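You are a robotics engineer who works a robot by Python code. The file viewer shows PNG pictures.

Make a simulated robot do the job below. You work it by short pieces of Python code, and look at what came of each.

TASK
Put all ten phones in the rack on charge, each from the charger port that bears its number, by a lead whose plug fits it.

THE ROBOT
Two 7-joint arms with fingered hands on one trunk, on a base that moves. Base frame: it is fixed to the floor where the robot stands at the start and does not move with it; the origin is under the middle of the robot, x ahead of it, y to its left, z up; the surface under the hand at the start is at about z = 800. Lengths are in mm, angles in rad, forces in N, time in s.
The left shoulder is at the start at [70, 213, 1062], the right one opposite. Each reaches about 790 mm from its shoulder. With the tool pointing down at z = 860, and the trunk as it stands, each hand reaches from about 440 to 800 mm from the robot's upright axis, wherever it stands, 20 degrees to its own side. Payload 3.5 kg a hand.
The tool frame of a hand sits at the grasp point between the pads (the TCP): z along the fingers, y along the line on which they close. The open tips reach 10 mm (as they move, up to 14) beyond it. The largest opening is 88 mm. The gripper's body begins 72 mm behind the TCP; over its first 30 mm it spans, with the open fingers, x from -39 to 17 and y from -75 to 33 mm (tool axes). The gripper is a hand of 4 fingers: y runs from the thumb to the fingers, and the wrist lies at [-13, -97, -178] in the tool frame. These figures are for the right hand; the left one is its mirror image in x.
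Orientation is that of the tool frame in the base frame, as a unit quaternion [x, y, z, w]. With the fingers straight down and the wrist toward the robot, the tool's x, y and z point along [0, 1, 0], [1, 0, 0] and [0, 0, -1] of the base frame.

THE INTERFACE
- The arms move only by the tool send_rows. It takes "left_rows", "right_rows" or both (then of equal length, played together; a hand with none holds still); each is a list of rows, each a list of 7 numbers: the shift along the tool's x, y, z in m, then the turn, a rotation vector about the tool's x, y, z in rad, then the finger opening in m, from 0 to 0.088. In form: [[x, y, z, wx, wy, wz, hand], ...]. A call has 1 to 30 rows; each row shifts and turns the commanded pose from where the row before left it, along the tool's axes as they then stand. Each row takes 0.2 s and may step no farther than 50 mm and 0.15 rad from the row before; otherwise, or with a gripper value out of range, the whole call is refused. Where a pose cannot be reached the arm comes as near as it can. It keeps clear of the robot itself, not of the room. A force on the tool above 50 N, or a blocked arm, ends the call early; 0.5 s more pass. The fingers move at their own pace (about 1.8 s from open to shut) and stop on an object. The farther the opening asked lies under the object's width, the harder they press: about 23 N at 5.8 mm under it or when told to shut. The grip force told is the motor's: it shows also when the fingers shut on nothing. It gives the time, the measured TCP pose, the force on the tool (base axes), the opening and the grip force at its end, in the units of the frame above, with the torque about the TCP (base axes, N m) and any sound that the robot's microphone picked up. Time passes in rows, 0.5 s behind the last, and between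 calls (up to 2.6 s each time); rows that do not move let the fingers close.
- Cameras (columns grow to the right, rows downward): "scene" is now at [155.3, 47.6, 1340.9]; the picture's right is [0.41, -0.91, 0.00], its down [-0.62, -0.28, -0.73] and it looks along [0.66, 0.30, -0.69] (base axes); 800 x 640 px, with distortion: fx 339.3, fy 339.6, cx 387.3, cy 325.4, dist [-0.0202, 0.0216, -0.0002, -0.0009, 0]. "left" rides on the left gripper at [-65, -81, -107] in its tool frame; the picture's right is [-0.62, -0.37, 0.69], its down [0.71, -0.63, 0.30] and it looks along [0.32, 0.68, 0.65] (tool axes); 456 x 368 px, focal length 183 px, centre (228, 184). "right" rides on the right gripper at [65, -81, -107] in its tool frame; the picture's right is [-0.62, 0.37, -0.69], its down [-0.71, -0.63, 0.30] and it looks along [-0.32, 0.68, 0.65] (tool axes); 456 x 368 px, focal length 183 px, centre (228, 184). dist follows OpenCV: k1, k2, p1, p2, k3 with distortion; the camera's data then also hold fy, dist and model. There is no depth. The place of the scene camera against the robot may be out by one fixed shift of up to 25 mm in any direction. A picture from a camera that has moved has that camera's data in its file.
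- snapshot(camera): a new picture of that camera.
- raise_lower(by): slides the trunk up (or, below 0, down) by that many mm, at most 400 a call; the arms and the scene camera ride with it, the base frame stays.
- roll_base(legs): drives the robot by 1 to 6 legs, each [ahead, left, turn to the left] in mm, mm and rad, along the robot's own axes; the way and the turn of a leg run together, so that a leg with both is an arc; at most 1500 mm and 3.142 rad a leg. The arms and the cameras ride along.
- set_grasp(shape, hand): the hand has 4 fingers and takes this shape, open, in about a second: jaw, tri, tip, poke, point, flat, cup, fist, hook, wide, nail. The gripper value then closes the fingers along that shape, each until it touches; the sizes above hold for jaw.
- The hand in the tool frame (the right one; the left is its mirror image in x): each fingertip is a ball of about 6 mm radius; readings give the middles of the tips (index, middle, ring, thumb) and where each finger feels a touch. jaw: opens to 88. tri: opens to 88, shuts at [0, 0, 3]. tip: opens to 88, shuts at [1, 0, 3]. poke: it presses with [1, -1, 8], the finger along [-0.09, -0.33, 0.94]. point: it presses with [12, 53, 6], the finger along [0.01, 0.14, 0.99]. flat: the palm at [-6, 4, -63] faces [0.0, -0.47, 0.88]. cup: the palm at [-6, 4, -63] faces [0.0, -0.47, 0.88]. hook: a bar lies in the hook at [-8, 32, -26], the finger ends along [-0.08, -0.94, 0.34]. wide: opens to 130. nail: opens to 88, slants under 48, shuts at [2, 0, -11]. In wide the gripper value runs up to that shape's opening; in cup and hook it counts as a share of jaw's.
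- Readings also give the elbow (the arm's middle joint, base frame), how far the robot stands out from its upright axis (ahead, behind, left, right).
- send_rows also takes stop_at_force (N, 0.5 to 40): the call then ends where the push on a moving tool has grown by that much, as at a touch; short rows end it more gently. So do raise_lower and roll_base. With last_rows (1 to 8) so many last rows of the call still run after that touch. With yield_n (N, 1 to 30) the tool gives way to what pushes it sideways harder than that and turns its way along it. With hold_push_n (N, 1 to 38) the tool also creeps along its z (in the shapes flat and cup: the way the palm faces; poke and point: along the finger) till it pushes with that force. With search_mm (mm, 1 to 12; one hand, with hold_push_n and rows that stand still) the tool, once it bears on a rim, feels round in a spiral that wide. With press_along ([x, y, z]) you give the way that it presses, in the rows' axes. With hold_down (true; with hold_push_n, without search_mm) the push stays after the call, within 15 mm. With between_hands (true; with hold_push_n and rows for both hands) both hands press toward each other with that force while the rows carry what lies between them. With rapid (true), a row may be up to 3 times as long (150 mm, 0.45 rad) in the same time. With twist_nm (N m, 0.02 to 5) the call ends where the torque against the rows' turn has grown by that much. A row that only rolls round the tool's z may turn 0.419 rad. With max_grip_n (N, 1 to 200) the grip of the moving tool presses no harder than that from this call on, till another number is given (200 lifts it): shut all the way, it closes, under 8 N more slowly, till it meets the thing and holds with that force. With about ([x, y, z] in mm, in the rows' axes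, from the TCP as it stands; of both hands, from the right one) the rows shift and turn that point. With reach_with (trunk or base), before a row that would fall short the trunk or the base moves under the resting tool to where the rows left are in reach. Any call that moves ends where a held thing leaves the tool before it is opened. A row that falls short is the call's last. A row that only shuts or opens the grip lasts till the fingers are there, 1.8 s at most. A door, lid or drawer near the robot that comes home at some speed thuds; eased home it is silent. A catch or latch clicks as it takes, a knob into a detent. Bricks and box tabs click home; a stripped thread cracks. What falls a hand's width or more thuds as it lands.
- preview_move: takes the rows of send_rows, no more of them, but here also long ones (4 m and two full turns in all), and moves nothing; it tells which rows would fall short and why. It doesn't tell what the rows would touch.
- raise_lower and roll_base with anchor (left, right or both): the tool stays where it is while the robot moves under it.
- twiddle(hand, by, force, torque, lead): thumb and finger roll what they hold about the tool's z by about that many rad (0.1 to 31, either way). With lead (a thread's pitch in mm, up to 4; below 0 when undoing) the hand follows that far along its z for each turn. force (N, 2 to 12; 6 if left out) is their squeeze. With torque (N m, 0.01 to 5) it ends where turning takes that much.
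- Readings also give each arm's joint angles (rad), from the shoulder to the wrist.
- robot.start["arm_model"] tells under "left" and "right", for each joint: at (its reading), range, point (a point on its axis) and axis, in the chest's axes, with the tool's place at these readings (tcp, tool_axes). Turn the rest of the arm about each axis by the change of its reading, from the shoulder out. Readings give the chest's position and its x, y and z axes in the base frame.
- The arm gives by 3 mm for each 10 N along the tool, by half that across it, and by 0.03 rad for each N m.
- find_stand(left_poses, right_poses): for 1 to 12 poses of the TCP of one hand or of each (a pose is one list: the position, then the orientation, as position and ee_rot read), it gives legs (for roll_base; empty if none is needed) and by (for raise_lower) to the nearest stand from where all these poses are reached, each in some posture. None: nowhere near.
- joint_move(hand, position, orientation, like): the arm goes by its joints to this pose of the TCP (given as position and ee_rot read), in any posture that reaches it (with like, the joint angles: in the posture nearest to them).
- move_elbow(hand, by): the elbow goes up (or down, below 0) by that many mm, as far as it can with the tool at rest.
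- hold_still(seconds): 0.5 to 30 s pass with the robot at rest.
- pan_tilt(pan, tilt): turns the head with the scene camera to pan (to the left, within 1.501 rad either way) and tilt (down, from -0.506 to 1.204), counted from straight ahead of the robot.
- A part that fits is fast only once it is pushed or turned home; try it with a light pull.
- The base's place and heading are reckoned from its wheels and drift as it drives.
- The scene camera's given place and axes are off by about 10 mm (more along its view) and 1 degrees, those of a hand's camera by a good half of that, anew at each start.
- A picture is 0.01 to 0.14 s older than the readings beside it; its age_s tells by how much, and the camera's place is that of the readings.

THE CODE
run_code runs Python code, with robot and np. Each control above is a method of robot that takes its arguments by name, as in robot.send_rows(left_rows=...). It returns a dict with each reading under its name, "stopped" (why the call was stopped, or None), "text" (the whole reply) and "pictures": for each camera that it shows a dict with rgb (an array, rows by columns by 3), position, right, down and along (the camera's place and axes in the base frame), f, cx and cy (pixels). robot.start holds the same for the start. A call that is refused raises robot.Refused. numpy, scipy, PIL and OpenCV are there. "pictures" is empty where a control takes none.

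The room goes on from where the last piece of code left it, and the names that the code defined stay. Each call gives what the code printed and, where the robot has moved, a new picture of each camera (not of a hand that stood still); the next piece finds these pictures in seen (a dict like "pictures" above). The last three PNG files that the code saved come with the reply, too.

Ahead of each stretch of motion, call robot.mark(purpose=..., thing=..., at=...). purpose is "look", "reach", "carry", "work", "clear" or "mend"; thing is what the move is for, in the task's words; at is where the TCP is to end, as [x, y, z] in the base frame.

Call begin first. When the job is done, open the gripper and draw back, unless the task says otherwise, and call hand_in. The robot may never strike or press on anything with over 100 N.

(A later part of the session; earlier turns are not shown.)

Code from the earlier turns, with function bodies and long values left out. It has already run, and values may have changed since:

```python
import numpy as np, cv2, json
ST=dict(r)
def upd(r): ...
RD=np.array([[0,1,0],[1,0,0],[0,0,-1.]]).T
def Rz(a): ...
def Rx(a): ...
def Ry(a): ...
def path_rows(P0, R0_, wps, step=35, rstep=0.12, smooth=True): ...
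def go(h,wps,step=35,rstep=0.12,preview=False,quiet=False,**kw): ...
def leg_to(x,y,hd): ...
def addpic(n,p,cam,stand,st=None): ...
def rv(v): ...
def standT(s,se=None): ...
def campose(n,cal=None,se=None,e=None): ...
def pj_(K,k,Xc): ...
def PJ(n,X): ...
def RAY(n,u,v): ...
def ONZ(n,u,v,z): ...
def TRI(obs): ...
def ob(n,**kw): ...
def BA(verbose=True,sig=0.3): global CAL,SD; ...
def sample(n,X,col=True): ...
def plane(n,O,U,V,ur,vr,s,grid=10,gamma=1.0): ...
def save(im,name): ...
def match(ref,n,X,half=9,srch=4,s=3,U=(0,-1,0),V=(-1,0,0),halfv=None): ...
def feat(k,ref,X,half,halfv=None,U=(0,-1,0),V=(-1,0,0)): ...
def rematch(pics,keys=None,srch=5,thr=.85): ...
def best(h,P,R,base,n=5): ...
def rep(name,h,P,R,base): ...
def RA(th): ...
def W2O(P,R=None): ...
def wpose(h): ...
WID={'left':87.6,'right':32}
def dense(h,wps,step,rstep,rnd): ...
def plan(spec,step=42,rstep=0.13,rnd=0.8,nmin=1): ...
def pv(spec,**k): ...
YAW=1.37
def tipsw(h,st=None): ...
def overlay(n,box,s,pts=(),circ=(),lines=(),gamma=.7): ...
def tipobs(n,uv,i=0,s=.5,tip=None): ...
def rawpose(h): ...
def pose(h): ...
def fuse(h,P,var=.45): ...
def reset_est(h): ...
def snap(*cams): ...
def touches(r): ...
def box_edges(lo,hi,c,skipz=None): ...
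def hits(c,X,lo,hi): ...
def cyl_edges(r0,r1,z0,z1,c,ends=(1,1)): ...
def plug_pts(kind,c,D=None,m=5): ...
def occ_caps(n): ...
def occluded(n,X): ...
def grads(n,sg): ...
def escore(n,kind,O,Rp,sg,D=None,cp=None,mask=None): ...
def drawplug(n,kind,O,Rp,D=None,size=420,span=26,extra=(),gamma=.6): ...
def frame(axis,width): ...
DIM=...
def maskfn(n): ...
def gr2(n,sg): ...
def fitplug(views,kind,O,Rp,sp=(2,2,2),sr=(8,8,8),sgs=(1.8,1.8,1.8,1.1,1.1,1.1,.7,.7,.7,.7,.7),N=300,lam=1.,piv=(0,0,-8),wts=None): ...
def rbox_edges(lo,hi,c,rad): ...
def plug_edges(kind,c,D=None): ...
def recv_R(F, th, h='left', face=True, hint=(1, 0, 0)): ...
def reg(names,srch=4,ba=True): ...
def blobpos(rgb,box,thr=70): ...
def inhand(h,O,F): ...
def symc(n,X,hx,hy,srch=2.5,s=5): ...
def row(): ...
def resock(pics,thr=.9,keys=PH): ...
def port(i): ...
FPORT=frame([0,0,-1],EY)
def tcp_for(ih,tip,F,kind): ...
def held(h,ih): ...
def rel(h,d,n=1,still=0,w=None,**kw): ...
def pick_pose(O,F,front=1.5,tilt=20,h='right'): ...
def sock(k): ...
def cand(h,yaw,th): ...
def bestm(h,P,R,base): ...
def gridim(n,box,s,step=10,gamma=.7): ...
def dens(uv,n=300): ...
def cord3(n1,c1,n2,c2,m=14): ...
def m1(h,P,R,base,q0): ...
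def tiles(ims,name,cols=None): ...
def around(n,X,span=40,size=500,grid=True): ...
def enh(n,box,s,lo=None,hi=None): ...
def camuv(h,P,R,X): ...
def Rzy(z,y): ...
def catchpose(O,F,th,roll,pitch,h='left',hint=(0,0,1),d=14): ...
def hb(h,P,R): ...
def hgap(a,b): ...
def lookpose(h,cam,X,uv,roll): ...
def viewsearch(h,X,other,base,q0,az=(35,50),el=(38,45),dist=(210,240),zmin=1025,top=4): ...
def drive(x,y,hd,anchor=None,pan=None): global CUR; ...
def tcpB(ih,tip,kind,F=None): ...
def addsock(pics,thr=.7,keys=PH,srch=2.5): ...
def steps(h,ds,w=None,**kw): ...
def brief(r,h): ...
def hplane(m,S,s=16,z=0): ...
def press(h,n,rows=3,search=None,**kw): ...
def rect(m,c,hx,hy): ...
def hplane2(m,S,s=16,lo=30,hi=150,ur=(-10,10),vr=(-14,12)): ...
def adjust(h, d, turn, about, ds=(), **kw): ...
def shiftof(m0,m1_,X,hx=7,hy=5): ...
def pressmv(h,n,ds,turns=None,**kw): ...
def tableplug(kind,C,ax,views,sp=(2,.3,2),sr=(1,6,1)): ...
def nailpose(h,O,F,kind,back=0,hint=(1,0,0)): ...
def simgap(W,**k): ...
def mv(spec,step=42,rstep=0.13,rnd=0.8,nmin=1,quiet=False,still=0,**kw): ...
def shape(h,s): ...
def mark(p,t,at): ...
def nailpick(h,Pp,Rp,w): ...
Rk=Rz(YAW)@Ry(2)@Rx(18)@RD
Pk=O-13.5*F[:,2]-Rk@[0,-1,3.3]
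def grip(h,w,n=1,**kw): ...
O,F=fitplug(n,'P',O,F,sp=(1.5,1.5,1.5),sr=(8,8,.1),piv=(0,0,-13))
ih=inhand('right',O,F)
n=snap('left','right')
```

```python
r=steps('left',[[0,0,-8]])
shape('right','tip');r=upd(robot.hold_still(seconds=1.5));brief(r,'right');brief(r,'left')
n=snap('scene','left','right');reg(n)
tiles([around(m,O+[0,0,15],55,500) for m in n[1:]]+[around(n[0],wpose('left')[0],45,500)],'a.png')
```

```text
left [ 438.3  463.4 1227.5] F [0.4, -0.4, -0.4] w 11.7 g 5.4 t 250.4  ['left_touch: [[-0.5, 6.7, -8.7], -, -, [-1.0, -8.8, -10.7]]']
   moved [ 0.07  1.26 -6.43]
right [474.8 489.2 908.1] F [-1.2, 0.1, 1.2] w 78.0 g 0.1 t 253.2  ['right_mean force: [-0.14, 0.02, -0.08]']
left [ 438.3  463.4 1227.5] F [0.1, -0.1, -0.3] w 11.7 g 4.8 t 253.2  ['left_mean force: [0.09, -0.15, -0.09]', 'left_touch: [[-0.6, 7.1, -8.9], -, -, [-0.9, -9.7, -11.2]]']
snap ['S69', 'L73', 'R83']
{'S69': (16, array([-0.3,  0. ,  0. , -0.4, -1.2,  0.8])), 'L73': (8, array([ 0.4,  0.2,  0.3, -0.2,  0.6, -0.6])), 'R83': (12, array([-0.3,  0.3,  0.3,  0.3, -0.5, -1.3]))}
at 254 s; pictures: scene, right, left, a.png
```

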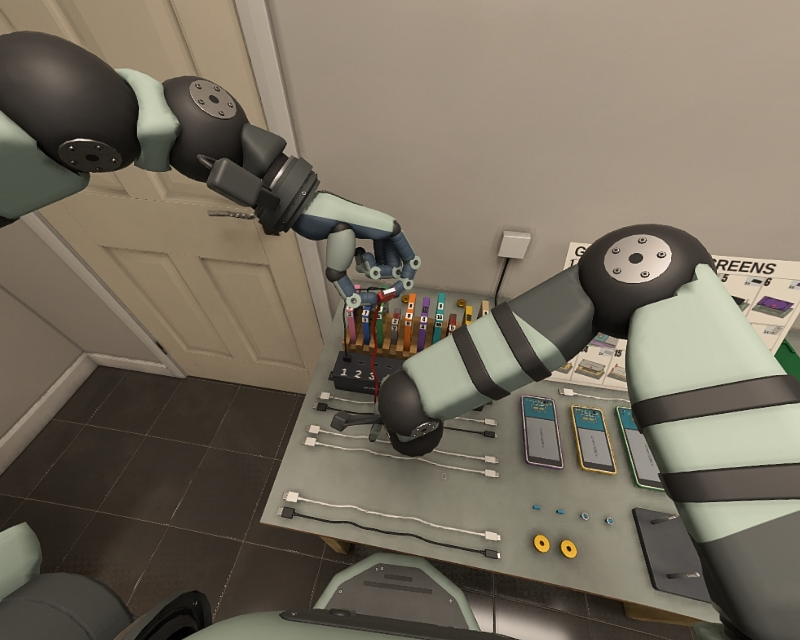

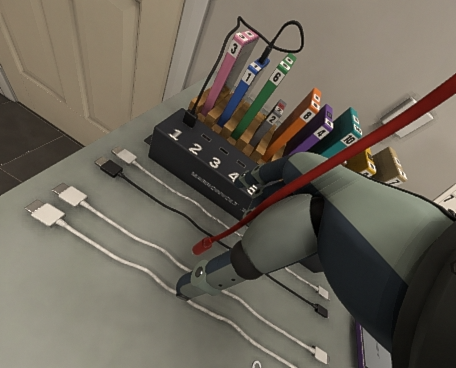

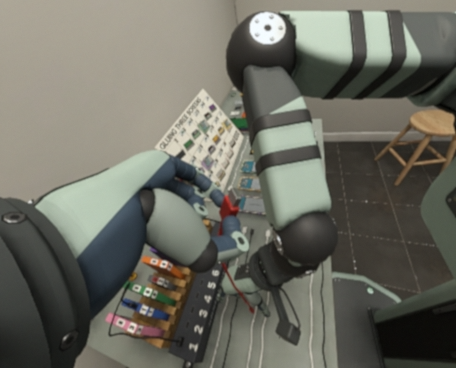

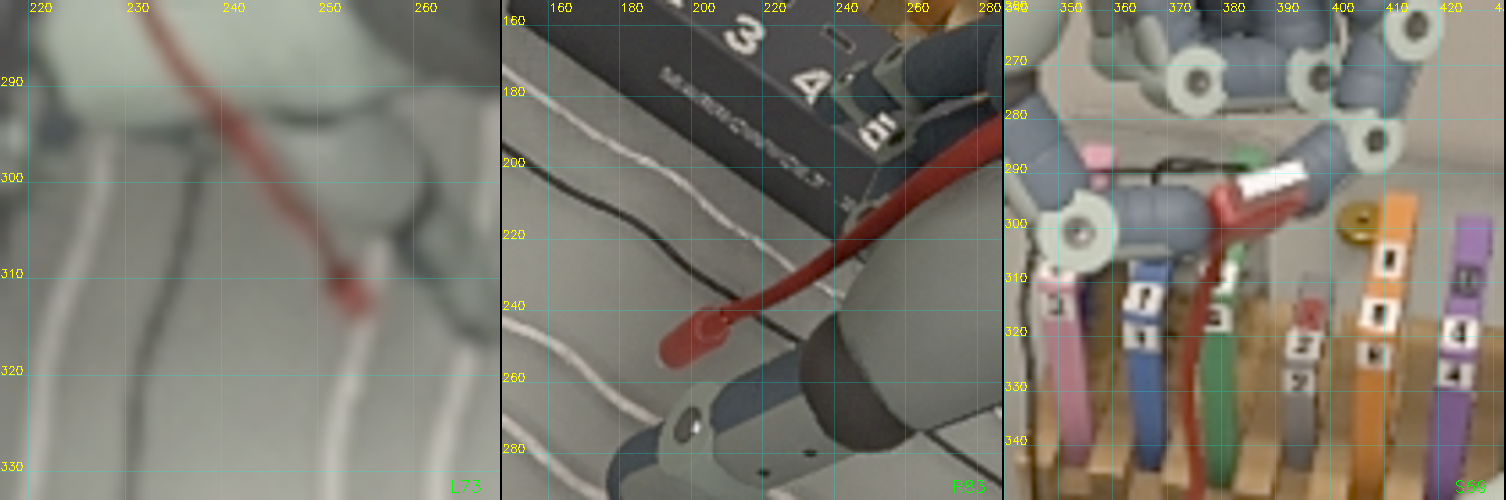

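```python
shape('right','tri');r=upd(robot.hold_still(seconds=3.5))
n1=snap('left','right');r=upd(robot.hold_still(seconds=.5));n=snap('left','right');reg(n1+n)
def redblob(m,X,rad=22):
    return None
tiles([around(m,O+[0,0,5],35,420) for m in n1+n],'a.png')
```

```text
snap ['L74', 'R84']
snap ['L75', 'R85']
{'L74': (8, array([ 0.3,  0.2,  0.3, -0.2,  0.6, -0.4])), 'R84': (11, array([-0.3,  0.2,  0.3,  0.2, -0.3, -1.1])), 'L75': (8, array([ 0.3,  0.2,  0.3, -0.3,  0.6, -0.4])), 'R85': (11, array([-0.3,  0.2,  0.3,  0.2, -0.3, -1.1]))}
at 263 s; pictures: scene, a.png
```

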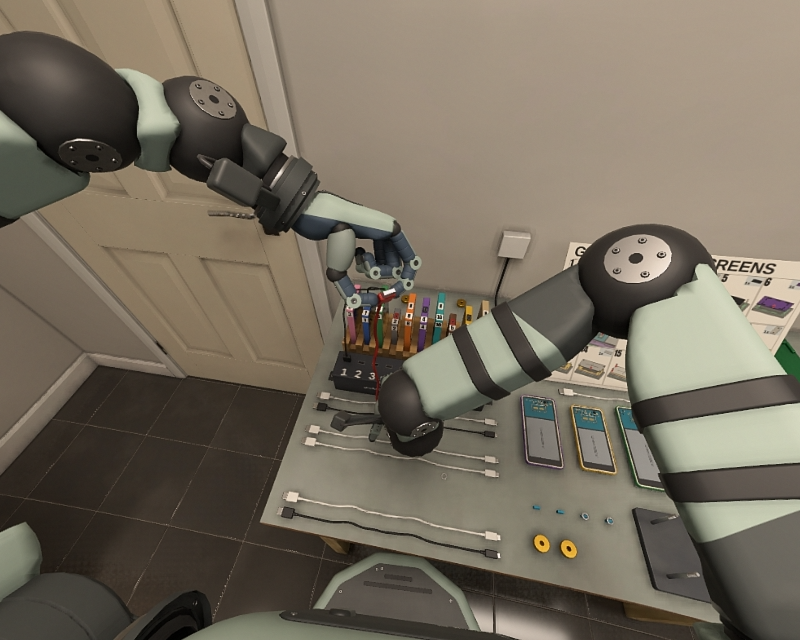

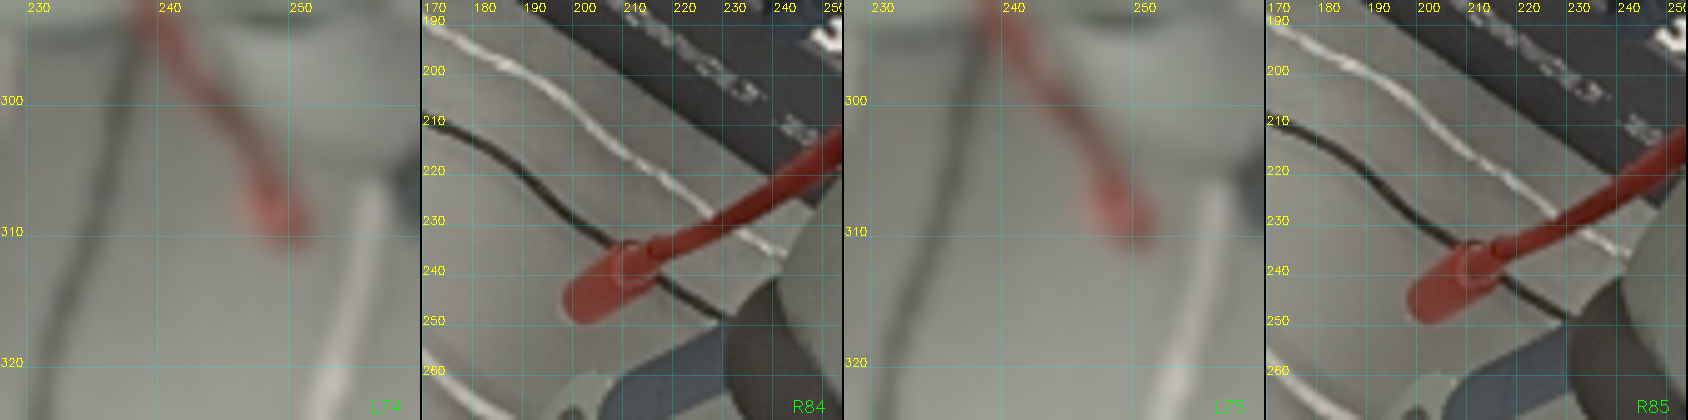

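```python
Cc=TRI({'L75':(249.3,308.6),'R85':(207.3,241.8)});print(Cc)
for az in([0,0,-1],[.1,0,-1]):
    O,F=fitplug(['L75','R85','L74','R84'],'P',Cc+[0,0,-10],frame(az,[1,0,0]),sp=(1.5,1.5,3),sr=(7,7,.1),piv=(0,0,-10));print(O,F[:,2])
def axisR(a,yaw=0,th=18,h='right'):
    F=frame(a,Rz(YAW+yaw)@[0,1,0]);return recv_R(F,th,h,True,(1,0,0))
Rk=axisR(F[:,2],0,17);Pk=O-13.5*F[:,2]-Rk@[0,-1,3.]
print(Pk,Rk.T,Pk-wpose('right')[0])
r=mv({'right':[(Pk,Rk,24)]},nmin=6)
n=snap('left','right');reg(n)
O,F=fitplug(n+['R85','L75'],'P',O,F,sp=(1.5,1.5,2),sr=(4,4,.1),piv=(0,0,-10));ih=inhand('right',O,F);print('pinch pt',ih[0]-13.5*ih[1][:,2],ST['right_fingertips'])
tiles([drawplug(m,'P',O,F,size=360,span=30) for m in n+['R85']],'a.png')
```

```text
[461.48 488.19 891.14]
fit P score 78.7 shift [-0.09  0.53 -1.38] turn [ 2.6  -4.55 -0.  ]
[460.59 488.11 882.56] [-0.08  0.05 -1.  ]
fit P score 77.3 shift [ 0.73  0.33 -2.27] turn [ 2.48 -9.87 -0.  ]
[460.26 488.29 883.45] [-0.07  0.04 -1.  ]
[462.46 486.73 899.65] [[ 0.    0.94  0.33]
 [ 1.    0.02 -0.07]
 [-0.08  0.33 -0.94]] [-12.23  -2.47  -8.46]
right [462.1 486.7 899.4] F [-0.4, -0.1, -0.2] w 23.4 g 0.0 t 266.8  []
   err [-1.6 -0.3 -1. ] [-0.4  0.5  0. ] q [1.8, -0.1, 1.0, 2.1, 1.0, 0.7, 0.7]
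snap ['L76', 'R86']
{'L76': (7, array([ 0.3,  0. ,  0.2,  0.3,  0.5, -0.3])), 'R86': (11, array([ 0.3,  0.7,  0.2, -0.7,  0.2,  1. ]))}
fit P score 64.7 shift [ 0.54  0.29 -0.61] turn [ 0.07 -0.77 -0.  ]
in hand right [-3.66 -0.3  14.93] axis [-0.29 -0.01  0.96] width [-0.02  1.    0.  ]
pinch pt [ 0.2  -0.19  1.99] [[7.1, 18.2, 2.9], [-6.8, 17.3, 3.3], [-20.9, -6.5, -47.0], [-0.1, -18.0, 2.8]]
at 267 s; pictures: scene, right, a.png
```

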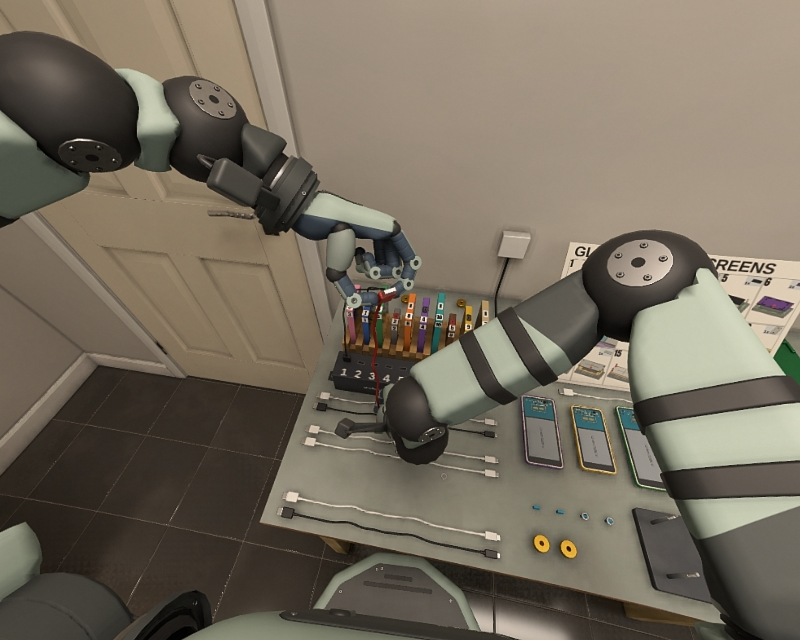

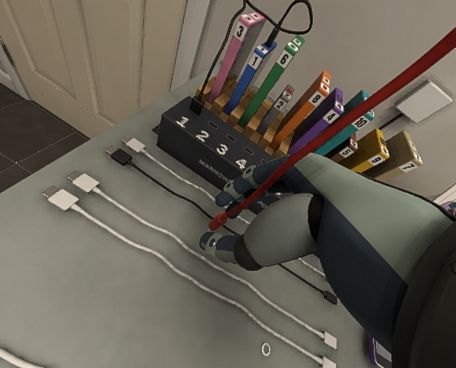

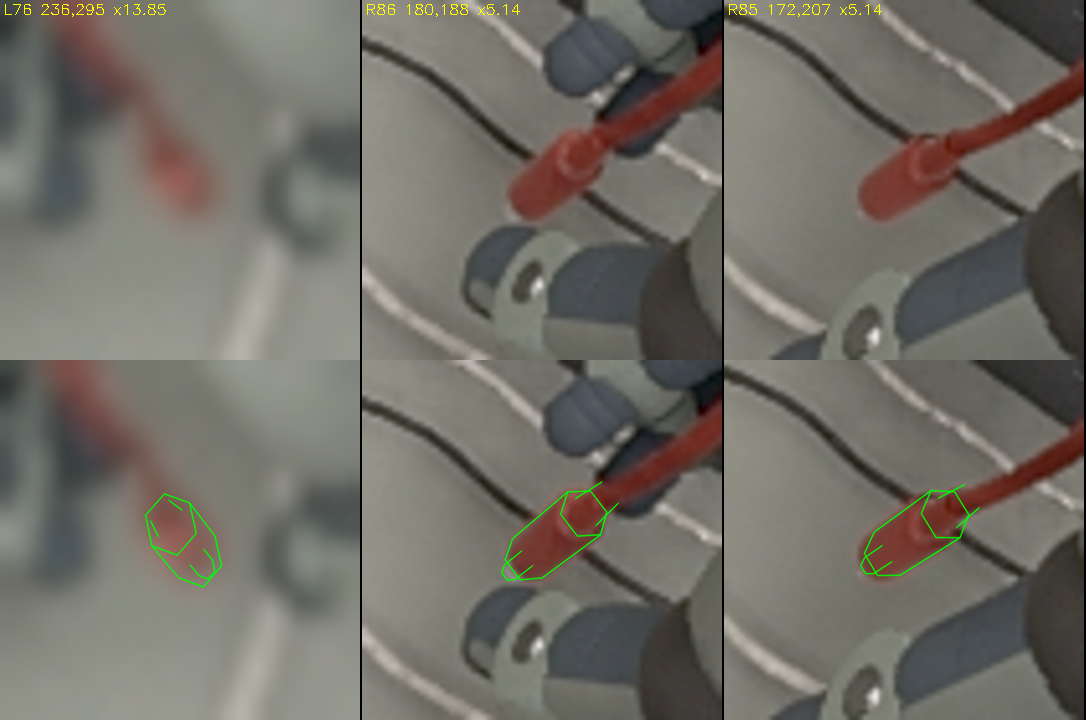

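```python
r=grip('right',0,1,max_grip_n=6);r=grip('right',0,3)
n=snap('left','right');reg(n)
O,F=fitplug(n,'P',O,F,sp=(1.5,1.5,1.5),sr=(8,8,.1),piv=(0,0,-13));ih=inhand('right',O,F);print('pinch pt',ih[0]-13.5*ih[1][:,2])
tiles([drawplug(m,'P',O,F,size=400,span=30) for m in n],'a.png')
```

```text
right [462.2 486.6 899.3] F [-0.6, -0.1, 0.0] w 1.3 g 4.9 t 268.1  ['right_mean force: [-0.05, -0.08, -0.07]', 'right_touch: [[3.9, 3.4, 2.2], [-4.0, 4.7, 5.6], -, [0.5, -2.7, 3.6]]']
   tips [[7.4, 5.9, 3.3], [-6.8, 7.2, 4.4], [-20.9, -6.5, -47.0], [0.1, -8.6, 3.3]]
right [462.2 486.6 899.3] F [-0.2, 0.3, -0.2] w 2.2 g 4.0 t 268.9  ['right_mean force: [0.17, -0.17, 0.24]', 'right_touch: [[4.1, 4.3, 1.8], [-2.7, 4.8, 4.8], -, [0.2, -3.5, 2.9]]']
   tips [[7.4, 5.9, 3.3], [-6.8, 7.2, 4.4], [-20.7, -5.1, -51.9], [1.4, -7.8, 2.0]]
snap ['L77', 'R87']
{'L77': (8, array([ 0.3,  0.2,  0.3, -0.4,  0.5, -0.3])), 'R87': (12, array([ 0.2,  0. ,  0.1, -0.1,  0.7,  0.1]))}
fit P score 12.9 shift [ 0.23 -0.23 -0.16] turn [-0.27 -0.47  0.  ]
in hand right [-3.62 -0.15 14.57] axis [-0.29 -0.02  0.96] width [-0.02  1.    0.01]
pinch pt [0.31 0.07 1.66]
at 269 s; pictures: scene, right, a.png
```

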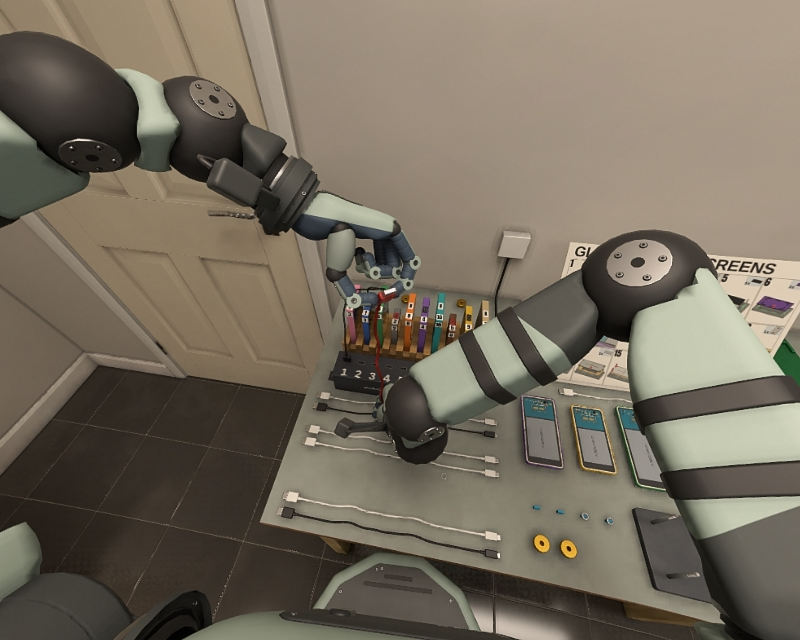

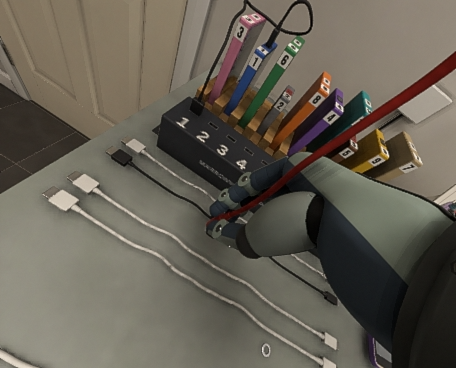

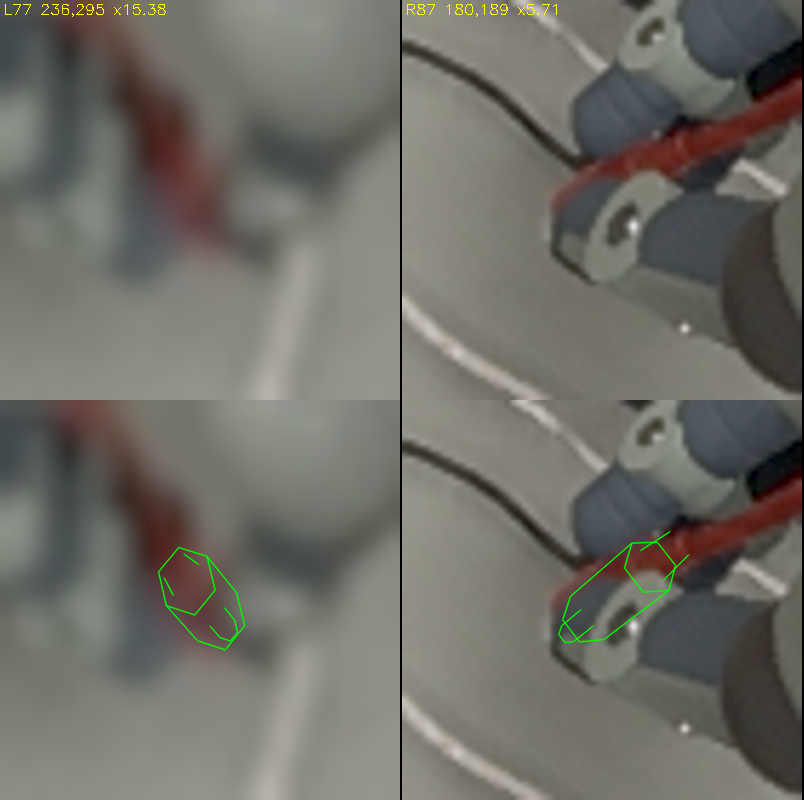

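```python
RhR=Rz(60)@Rx(-15)@RD
W={'right':[(np.array([520,440,960.]),Rz(20)@Rx(15)@RD,0),(np.array([570,410,1050.]),Rz(45)@RD,0),(np.array([560,435,1125.]),RhR,0)],
   'left':[(np.array([415,540,1200.]),Rz(-70)@Rx(-20)@RD,0),(np.array([410,550,1080.]),Rz(-95)@Rx(15)@RD,0),(np.array([470,490,965.]),Rz(-100)@Rx(45)@RD,0)]}
print((Rz(-100)@Rx(45)@RD).T)
def simdist(W,**k):
    rows=plan(W,**k);cur={h:rawpose(h) for h in('left','right')};g=[]
    for i in range(len(list(rows.values())[0])):
        for a in rows:
            h=a[:-5];P,R=cur[h];q=rows[a][i];cur[h]=(P+R@np.array(q[:3])*1000,R@rv(q[3:6]))
        g.append(round(np.linalg.norm(cur['left'][0]-cur['right'][0])))
    print('dist',g)
simgap(W);simdist(W);pv(W)
```

```text
[[ 0.7  -0.12  0.71]
 [-0.17 -0.98  0.  ]
 [ 0.7  -0.12 -0.71]]
gaps [109, 104, 112, 110, 101, 82, 70, 70, 76, 81, 82, 85, 103, 123, 135]
dist [320, 301, 288, 278, 262, 243, 227, 216, 211, 206, 192, 175, 170, 180, 192]
15 rows: ['every row is in reach']
at 269 s; pictures: scene
```

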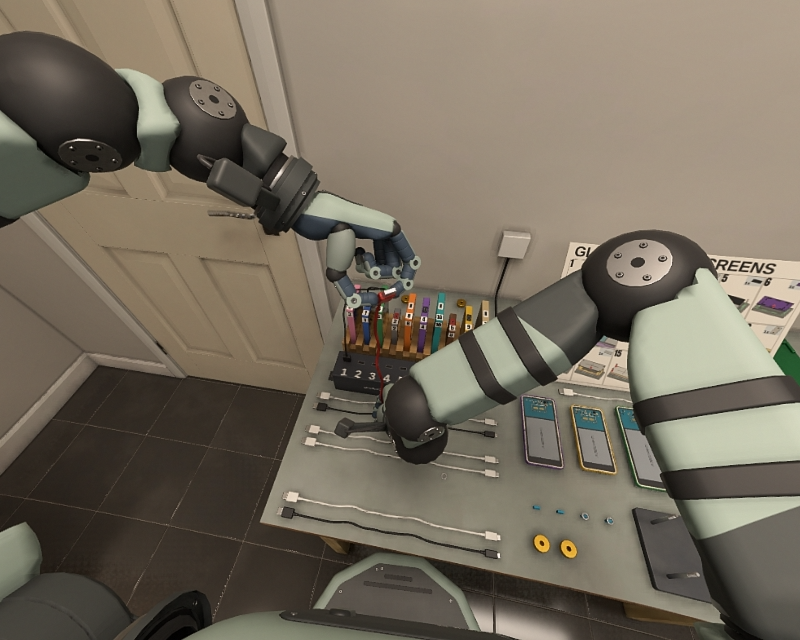

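```python
mark('carry','red lead for phone 2',[470,490,965])
r=mv(W,step=36,rstep=.12)
n=snap('scene','left','right');reg(n);print(ST['right_fingertips'])
tiles([around(n[0],np.array([520,460,1060.]),150,640,False)],'a.png')
```

```text
right [ 558.6  434.6 1124.9] F [0.5, -0.2, 0.0] w 2.5 g 4.1 t 273.3  ['right_touch: [[4.1, 4.3, 2.3], [-3.9, 4.2, 4.1], -, [-0.2, -3.5, 3.2]]']
   err [-1.9 -0.6 -0.1] [-0.  -0.1 -0.3] q [2.4, 0.3, 1.0, 2.0, 0.7, -0.1, -0.9]
left [471.1 489.3 964.5] F [0.1, -0.2, 0.3] w 10.7 g 4.7 t 273.3  ['left_touch: [[-2.7, 7.0, -10.8], -, -, [-2.3, -9.0, -11.3]]']
   err [ 1.4 -1.  -0.6] [0.1 0.4 0.1] q [1.8, 1.0, 0.9, 2.4, 0.1, 0.4, -2.7]
snap ['S70', 'L78', 'R88']
{'S70': (23, array([-0.3,  0. , -0.1, -0.1, -1.3,  0.9])), 'L78': (15, array([ 0.7,  0.4,  0.3, -1.1,  1. , -0. ])), 'R88': (12, array([ 0.3, -0. , -0.1,  0.1,  0.3, -0. ]))}
[[7.4, 5.9, 3.3], [-8.1, 7.6, 3.5], [-21.0, -3.2, -53.1], [1.4, -7.8, 2.0]]
at 273 s; pictures: scene, right, left, a.png
```

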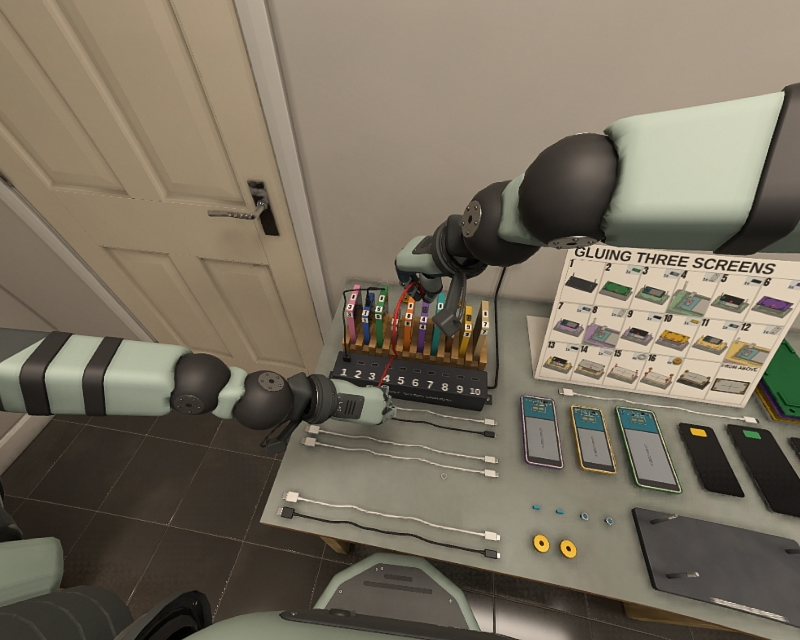

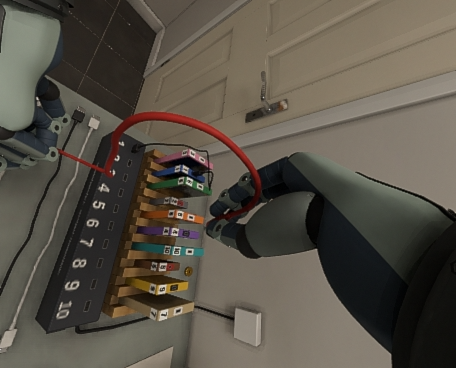

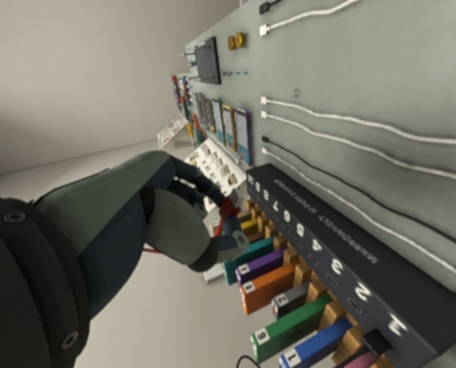

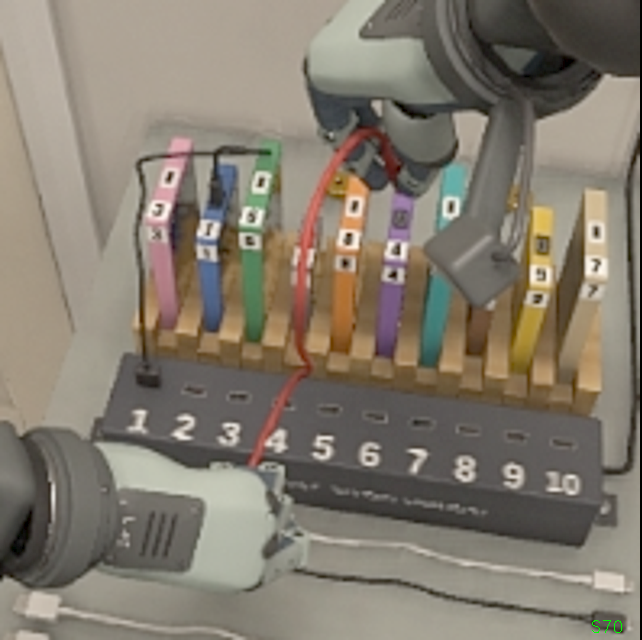

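```python
shape('left','tip')
W={'left':[(np.array([440,520,975.]),Rz(-75)@Rx(25)@RD,50),(np.array([470,555,965.]),Rz(0)@Rx(-25)@RD,30)]}
mark('reach','charger plug for port 2',[490,490,930])
r=mv(W,still=8)
n=snap('scene','left','right');reg(n)
tiles([around(m,np.array([505,470,930.]),70,600) for m in n],'a.png')
```

```text
left [470.4 555.5 965.6] F [0.1, 0.3, 0.2] w 30.4 g 0.0 t 279.7  ['left_mean force: [-0.14, 0.01, -0.3]']
   err [1.  1.3 1.5] [ 0.2 -0.2  0.2] q [1.9, 1.1, 1.0, 2.4, 0.6, 0.5, -0.5]
snap ['S71', 'L79', 'R89']
{'S71': (24, array([-0.3,  0. , -0.1, -0.2, -1.1,  0.8])), 'L79': (13, array([-0. , -0.7, -0.4,  1.1,  0.4,  0.3])), 'R89': (15, array([ 0.3, -0.2, -0.1,  0.4,  0.2,  0.1]))}
at 280 s; pictures: scene, left, a.png
```

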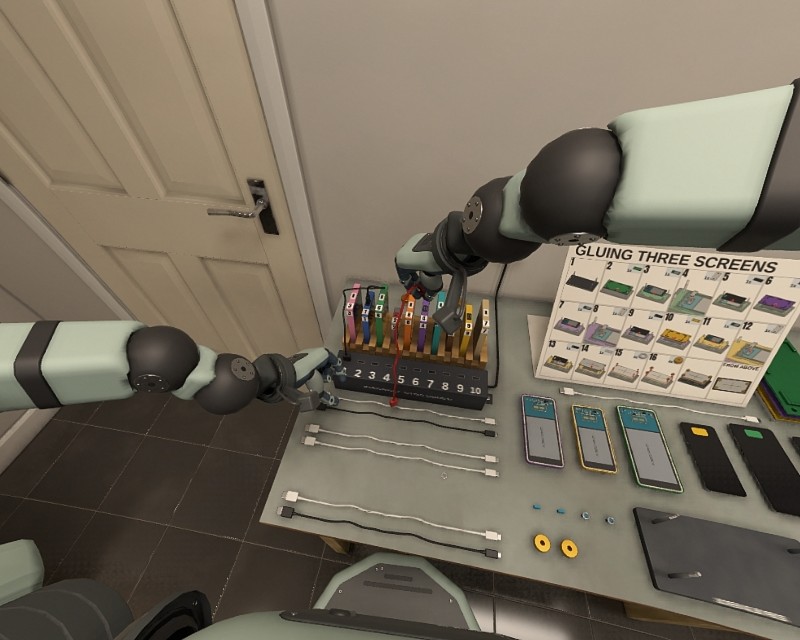

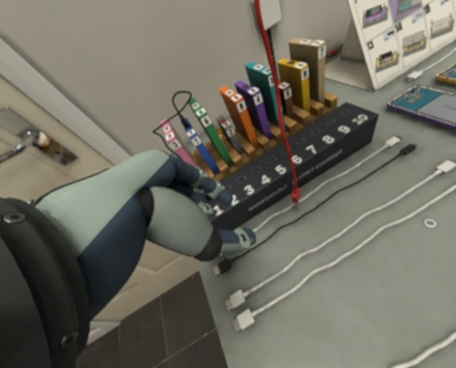

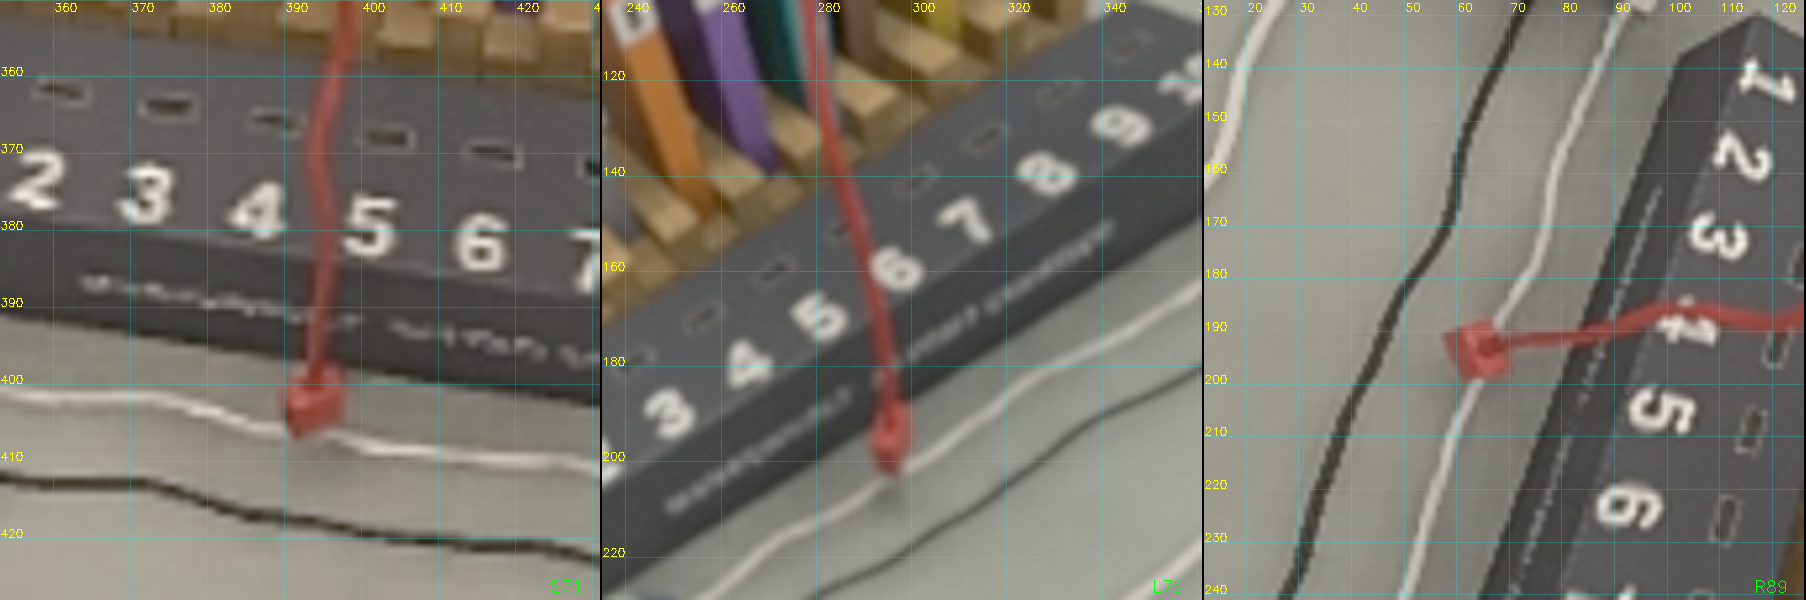

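```python
import io,contextlib
def fitq(*a,**k):
    b=io.StringIO()
    with contextlib.redirect_stdout(b): O,F=fitplug(*a,**k)
    return O,F,float(b.getvalue().split('score')[1].split()[0])
def fithang(views,kind,Cc,yaws=(0,45,90,135),ax=(0,0,-1)):
    res=[]
    for y in yaws:
        F=frame(ax,Rz(y)@[1,0,0]);O,F,s=fitq(views,kind,Cc+F[:,2]*DIM[kind]['L']/2,F,sp=(2,2,2.5),sr=(8,8,16),piv=(0,0,-10));res.append((s,O,F))
    res.sort(key=lambda r:-r[0])
    for s,O,F in res[:3]: print('score %.0f'%s,O.round(1),'axis',F[:,2],'normal yaw %.0f'%((np.degrees(np.arctan2(F[1,1],F[0,1]))+90)%180-90))
    return res[0][1],res[0][2]
Cc=TRI({'S71':(393.7,402.5),'L79':(295.3,195),'R89':(64,193.5)});print(Cc)
O,F=fithang(n,'A',Cc)
tiles([drawplug(m,'A',O,F,size=330,span=26) for m in n],'a.png')
for th in(26,):
    Pk,Rk=catchpose(O,F,th,0,0,'left',(1,0,0),14.5);print(Pk,Rk.T,m1('left',Pk,Rk,(79.7,388,1213,5.7),ST['left_joint angles']),hgap(('left',Pk,Rk),('right',*wpose('right'))))
```

```text
[522.36 470.55 848.72]
score 82 [522.8 470.2 839.4] axis [ 0.07 -0.01 -1.  ] normal yaw 37
score 77 [522.9 470.1 839.4] axis [ 0.08 -0.01 -1.  ] normal yaw 33
score 72 [522.7 470.7 838.8] axis [ 0.04  0.01 -1.  ] normal yaw 43
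[520.69 471.53 856.39] [[-0.51  0.71 -0.48]
 [ 0.79  0.61  0.05]
 [ 0.33 -0.36 -0.87]] 0.46 144.1815089972035
at 280 s; pictures: a.png
```

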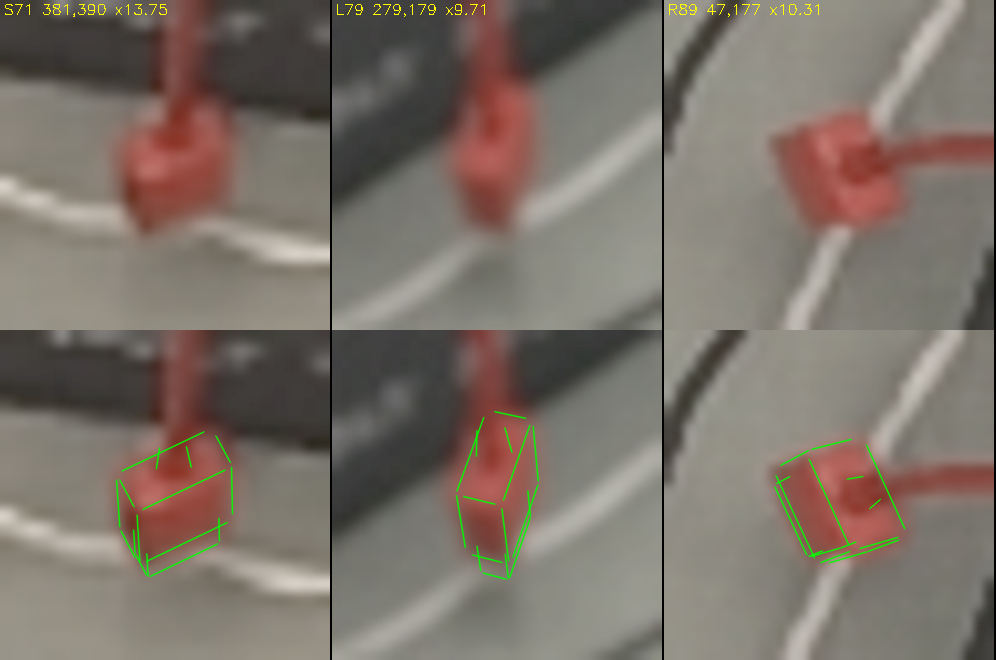

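```python
P,R=wpose('right');O=O+[0,0,40];Pk,Rk=catchpose(O,F,26,0,0,'left',(1,0,0),14.5)
W={'right':[(P+[0,0,40],R,0)],'left':[(Pk+Rk@[26,0,-26],Rk,28)]}
r=mv(W,step=25,still=2)
n=snap('scene','left','right');reg(n)
O,F=fitplug(n,'A',O,F,sp=(2,2,2),sr=(4,4,8),piv=(0,0,-10));print(O,F.T)
tiles([drawplug(m,'A',O,F,size=300,span=26) for m in n],'a.png')
```

```text
right [ 559.2  435.3 1165.1] F [-0.3, 0.4, -0.2] w 2.7 g 4.5 t 282.7  ['right_mean force: [0.15, 0.03, -0.18]', 'right_touch: [[4.4, 5.5, 1.8], [-3.5, 4.5, 4.1], -, [0.1, -2.2, 3.4]]']
   err [ 0.9  1.3 -0.1] [-0.  -0.1 -0.1] q [2.5, 0.3, 1.1, 1.9, 0.7, -0.2, -0.9]
left [498.4 499.2 906.3] F [0.0, -0.1, 0.6] w 29.5 g 0.0 t 282.7  ['left_mean force: [0.21, 0.08, -0.04]']
   err [-1.  -0.3 -0.8] [0.1 0.1 0.1] q [1.8, 0.0, 0.8, 2.2, 1.5, 0.9, 1.6]
snap ['S72', 'L80', 'R90']
{'S72': (18, array([-0.2, -0. , -0.1, -0.2, -1.2,  0.8])), 'L80': (9, array([ 0.9, -0.5,  0.1,  0.6,  0.9, -0.3])), 'R90': (13, array([ 0. , -0.1,  0. , -0.1,  0.1,  0.3]))}
fit A score 105.8 shift [-4.98 -0.74  0.96] turn [3.05 1.33 4.13]
[524.74 465.66 878.64] [[-0.55  0.84 -0.03]
 [ 0.84  0.55  0.  ]
 [ 0.01 -0.02 -1.  ]]
at 283 s; pictures: scene, right, left, a.png
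```

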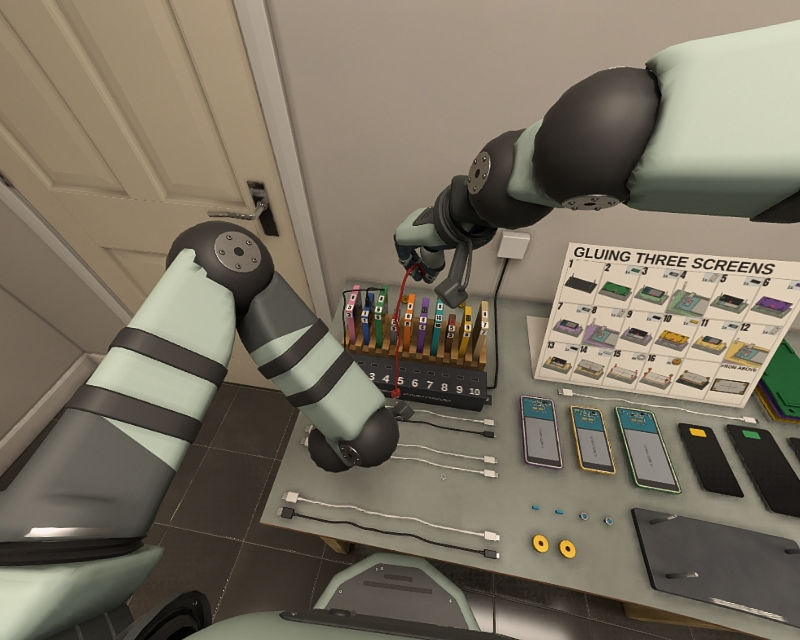

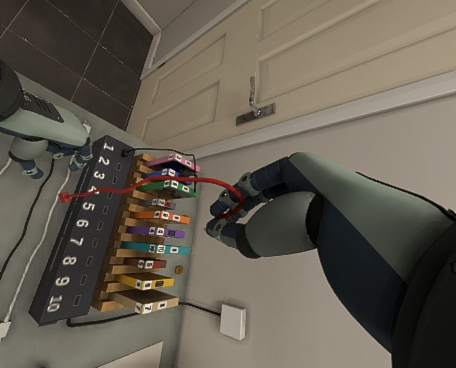

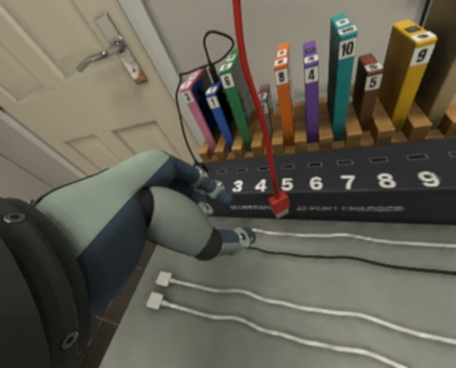

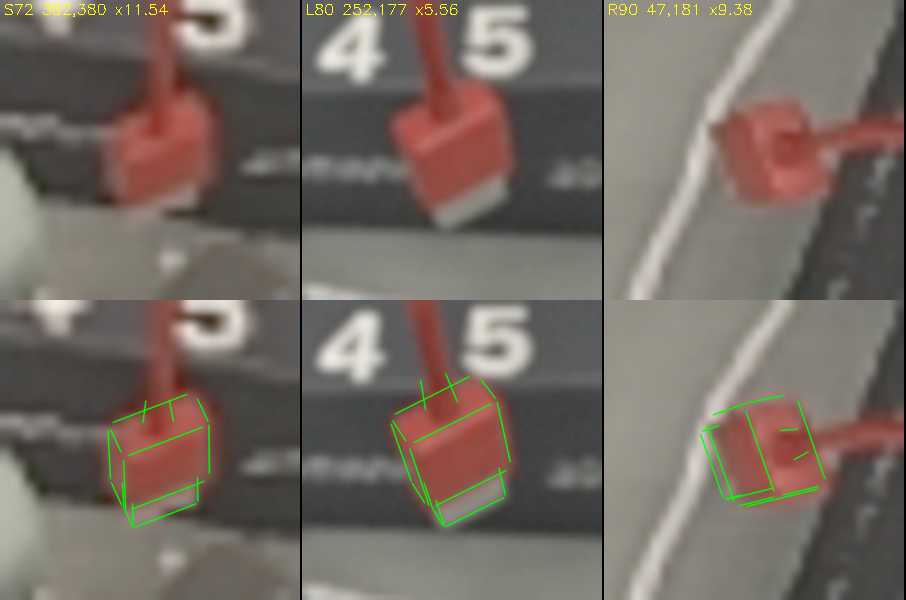

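```python
Pk,Rk=catchpose(O,F,26,0,0,'left',(1,0,0),14.5)
r=mv({'left':[(Pk+Rk@[7,0,-7],Rk,25),(Pk,Rk,24,6)]},step=14,still=1)
n=snap('scene','left','right');reg(n)
O,F=fitplug(n[1:],'A',O,F,sp=(2,2,1.5),sr=(4,4,6),piv=(0,0,-10));ih=inhand('left',O,F);print('pinch pt',ih[0]-14.5*ih[1][:,2],ST['left_fingertips'])
tiles([drawplug(m,'A',O,F,size=300,span=26) for m in n],'a.png')
```

```text
left [524.  466.9 895.7] F [0.2, -0.7, -0.1] w 22.9 g 0.0 t 284.1  []
   err [ 1.  -1.2 -0. ] [-0.3 -0.2  0.3] q [1.8, 0.1, 0.8, 2.1, 1.1, 0.9, 1.1]
snap ['S73', 'L81', 'R91']
{'S73': (19, array([-0.3,  0. ,  0. , -0.2, -1.2,  0.8])), 'L81': (8, array([ 0.4,  0.1, -0.1, -0.2,  0.3, -0.2])), 'R91': (13, array([-0.2,  0.3,  0.1, -0.5, -0.4, -0.6]))}
fit A score 43.7 shift [-1.18  0.72  0.22] turn [0.77 0.97 1.98]
in hand left [ 5.89  0.58 16.09] axis [ 0.46 -0.01  0.89] width [ 0.89  0.04 -0.46]
pinch pt [-0.77  0.75  3.21] [[0.1, 18.8, 3.1], [6.7, -2.5, -39.3], [21.2, -5.5, -47.0], [0.1, -18.6, 1.8]]
at 284 s; pictures: scene, left, a.png
```

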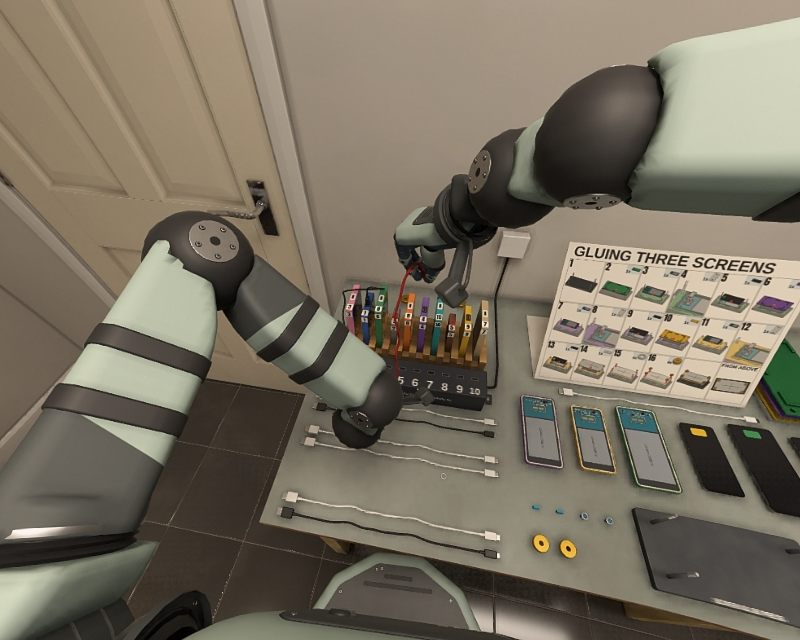

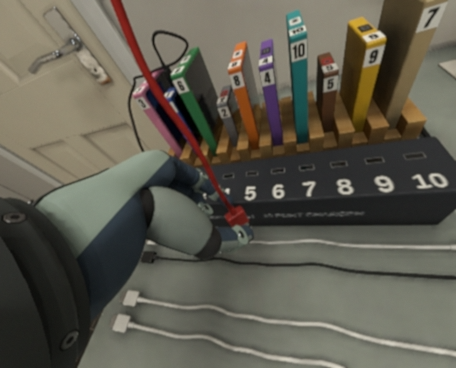

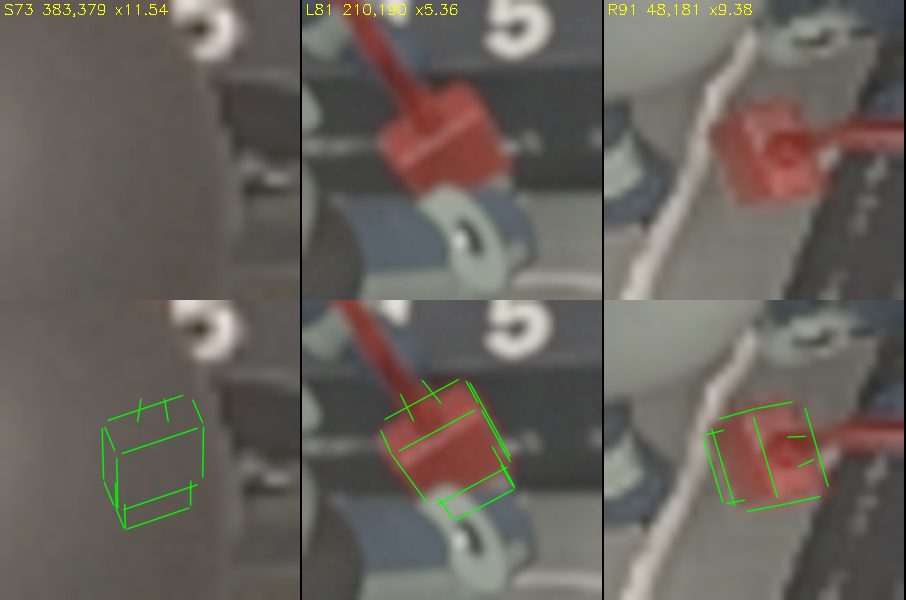

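```python
r=grip('left',0,1,max_grip_n=22)
n=snap('left','right');reg(n)
O,F=fitplug(n,'A',O,F,sp=(1.2,1.2,1.),sr=(4,4,5),piv=(0,0,-14));ihA=inhand('left',O,F);print('pinch pt',ihA[0]-14.5*ihA[1][:,2])
tiles([drawplug(m,'A',O,F,size=300,span=26) for m in n],'a.png')
Pt,Rt=tcp_for(ihA,port(2)+[0,0,6],FPORT,'A');print(port(2),Pt,Rt.T)
Pv=np.array([590,455,965.]);Rv=Rz(10)@Rx(48)@RD;print(camuv('right',Pv,Rv,port(2)),hgap(('left',Pt,Rt),('right',Pv,Rv)))
P,R=wpose('left')
W={'left':[(P+[5,15,25],R,0),(Pt+[-25,-15,45],Rt,0),(Pt+[0,0,22],Rt,0,20),(Pt,Rt,0,10)],'right':[(np.array([585,440,1090.]),Rz(35)@Rx(15)@RD,0),(Pv,Rv,0)]}
simgap(W);simdist(W);r=robot.preview_move(**plan(W));print(r['text'][:200])
```

```text
left [524.  466.7 895.4] F [-0.6, 0.0, 0.4] w 0.2 g 21.6 t 285.8  ['left_mean force: [-0.11, 0.08, -0.02]', 'left_touch: [[-1.1, 1.2, 3.3], -, -, [2.2, -5.7, 2.0]]']
   tips [[-1.7, 4.1, 4.1], [7.1, -3.0, -44.7], [21.0, -6.1, -50.7], [3.5, -8.4, 1.2]]
snap ['L82', 'R92']
{'L82': (8, array([ 0.3,  0.2, -0.1, -0.2,  0.1, -0.1])), 'R92': (13, array([-0.2,  0.3,  0.1, -0.5, -0.3, -0.7]))}
fit A score 32.3 shift [ 0.84 -0.5   0.39] turn [ 2.26 -2.06 -0.91]
in hand left [ 6.41 -0.44 16.22] axis [ 0.43 -0.05  0.9 ] width [ 0.9   0.02 -0.43]
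pinch pt [0.2  0.32 3.14]
[594.13 554.39 862.12] [593.61 555.53 894.72] [[-0.02  0.9  -0.43]
 [ 1.    0.04  0.05]
 [ 0.07 -0.43 -0.9 ]]
(array([166., 230., 257.]), array([ 516.,  406., 1084.])) 88.27133389161207
gaps [120, 102, 93, 89, 90, 92, 91, 88, 85, 86, 88, 89]
dist [254, 231, 214, 201, 189, 176, 165, 157, 149, 139, 128, 123]
every row is in reach
left fingertips at the last pose, as now bent (base frame): [[597.0, 555.0, 892.0], [586.0, 584.0, 933.0], [583.0, 599.0, 932.0], [583.0, 561.0, 892.0]]
right fingertips at the l
at 286 s; pictures: scene, left, a.png
```

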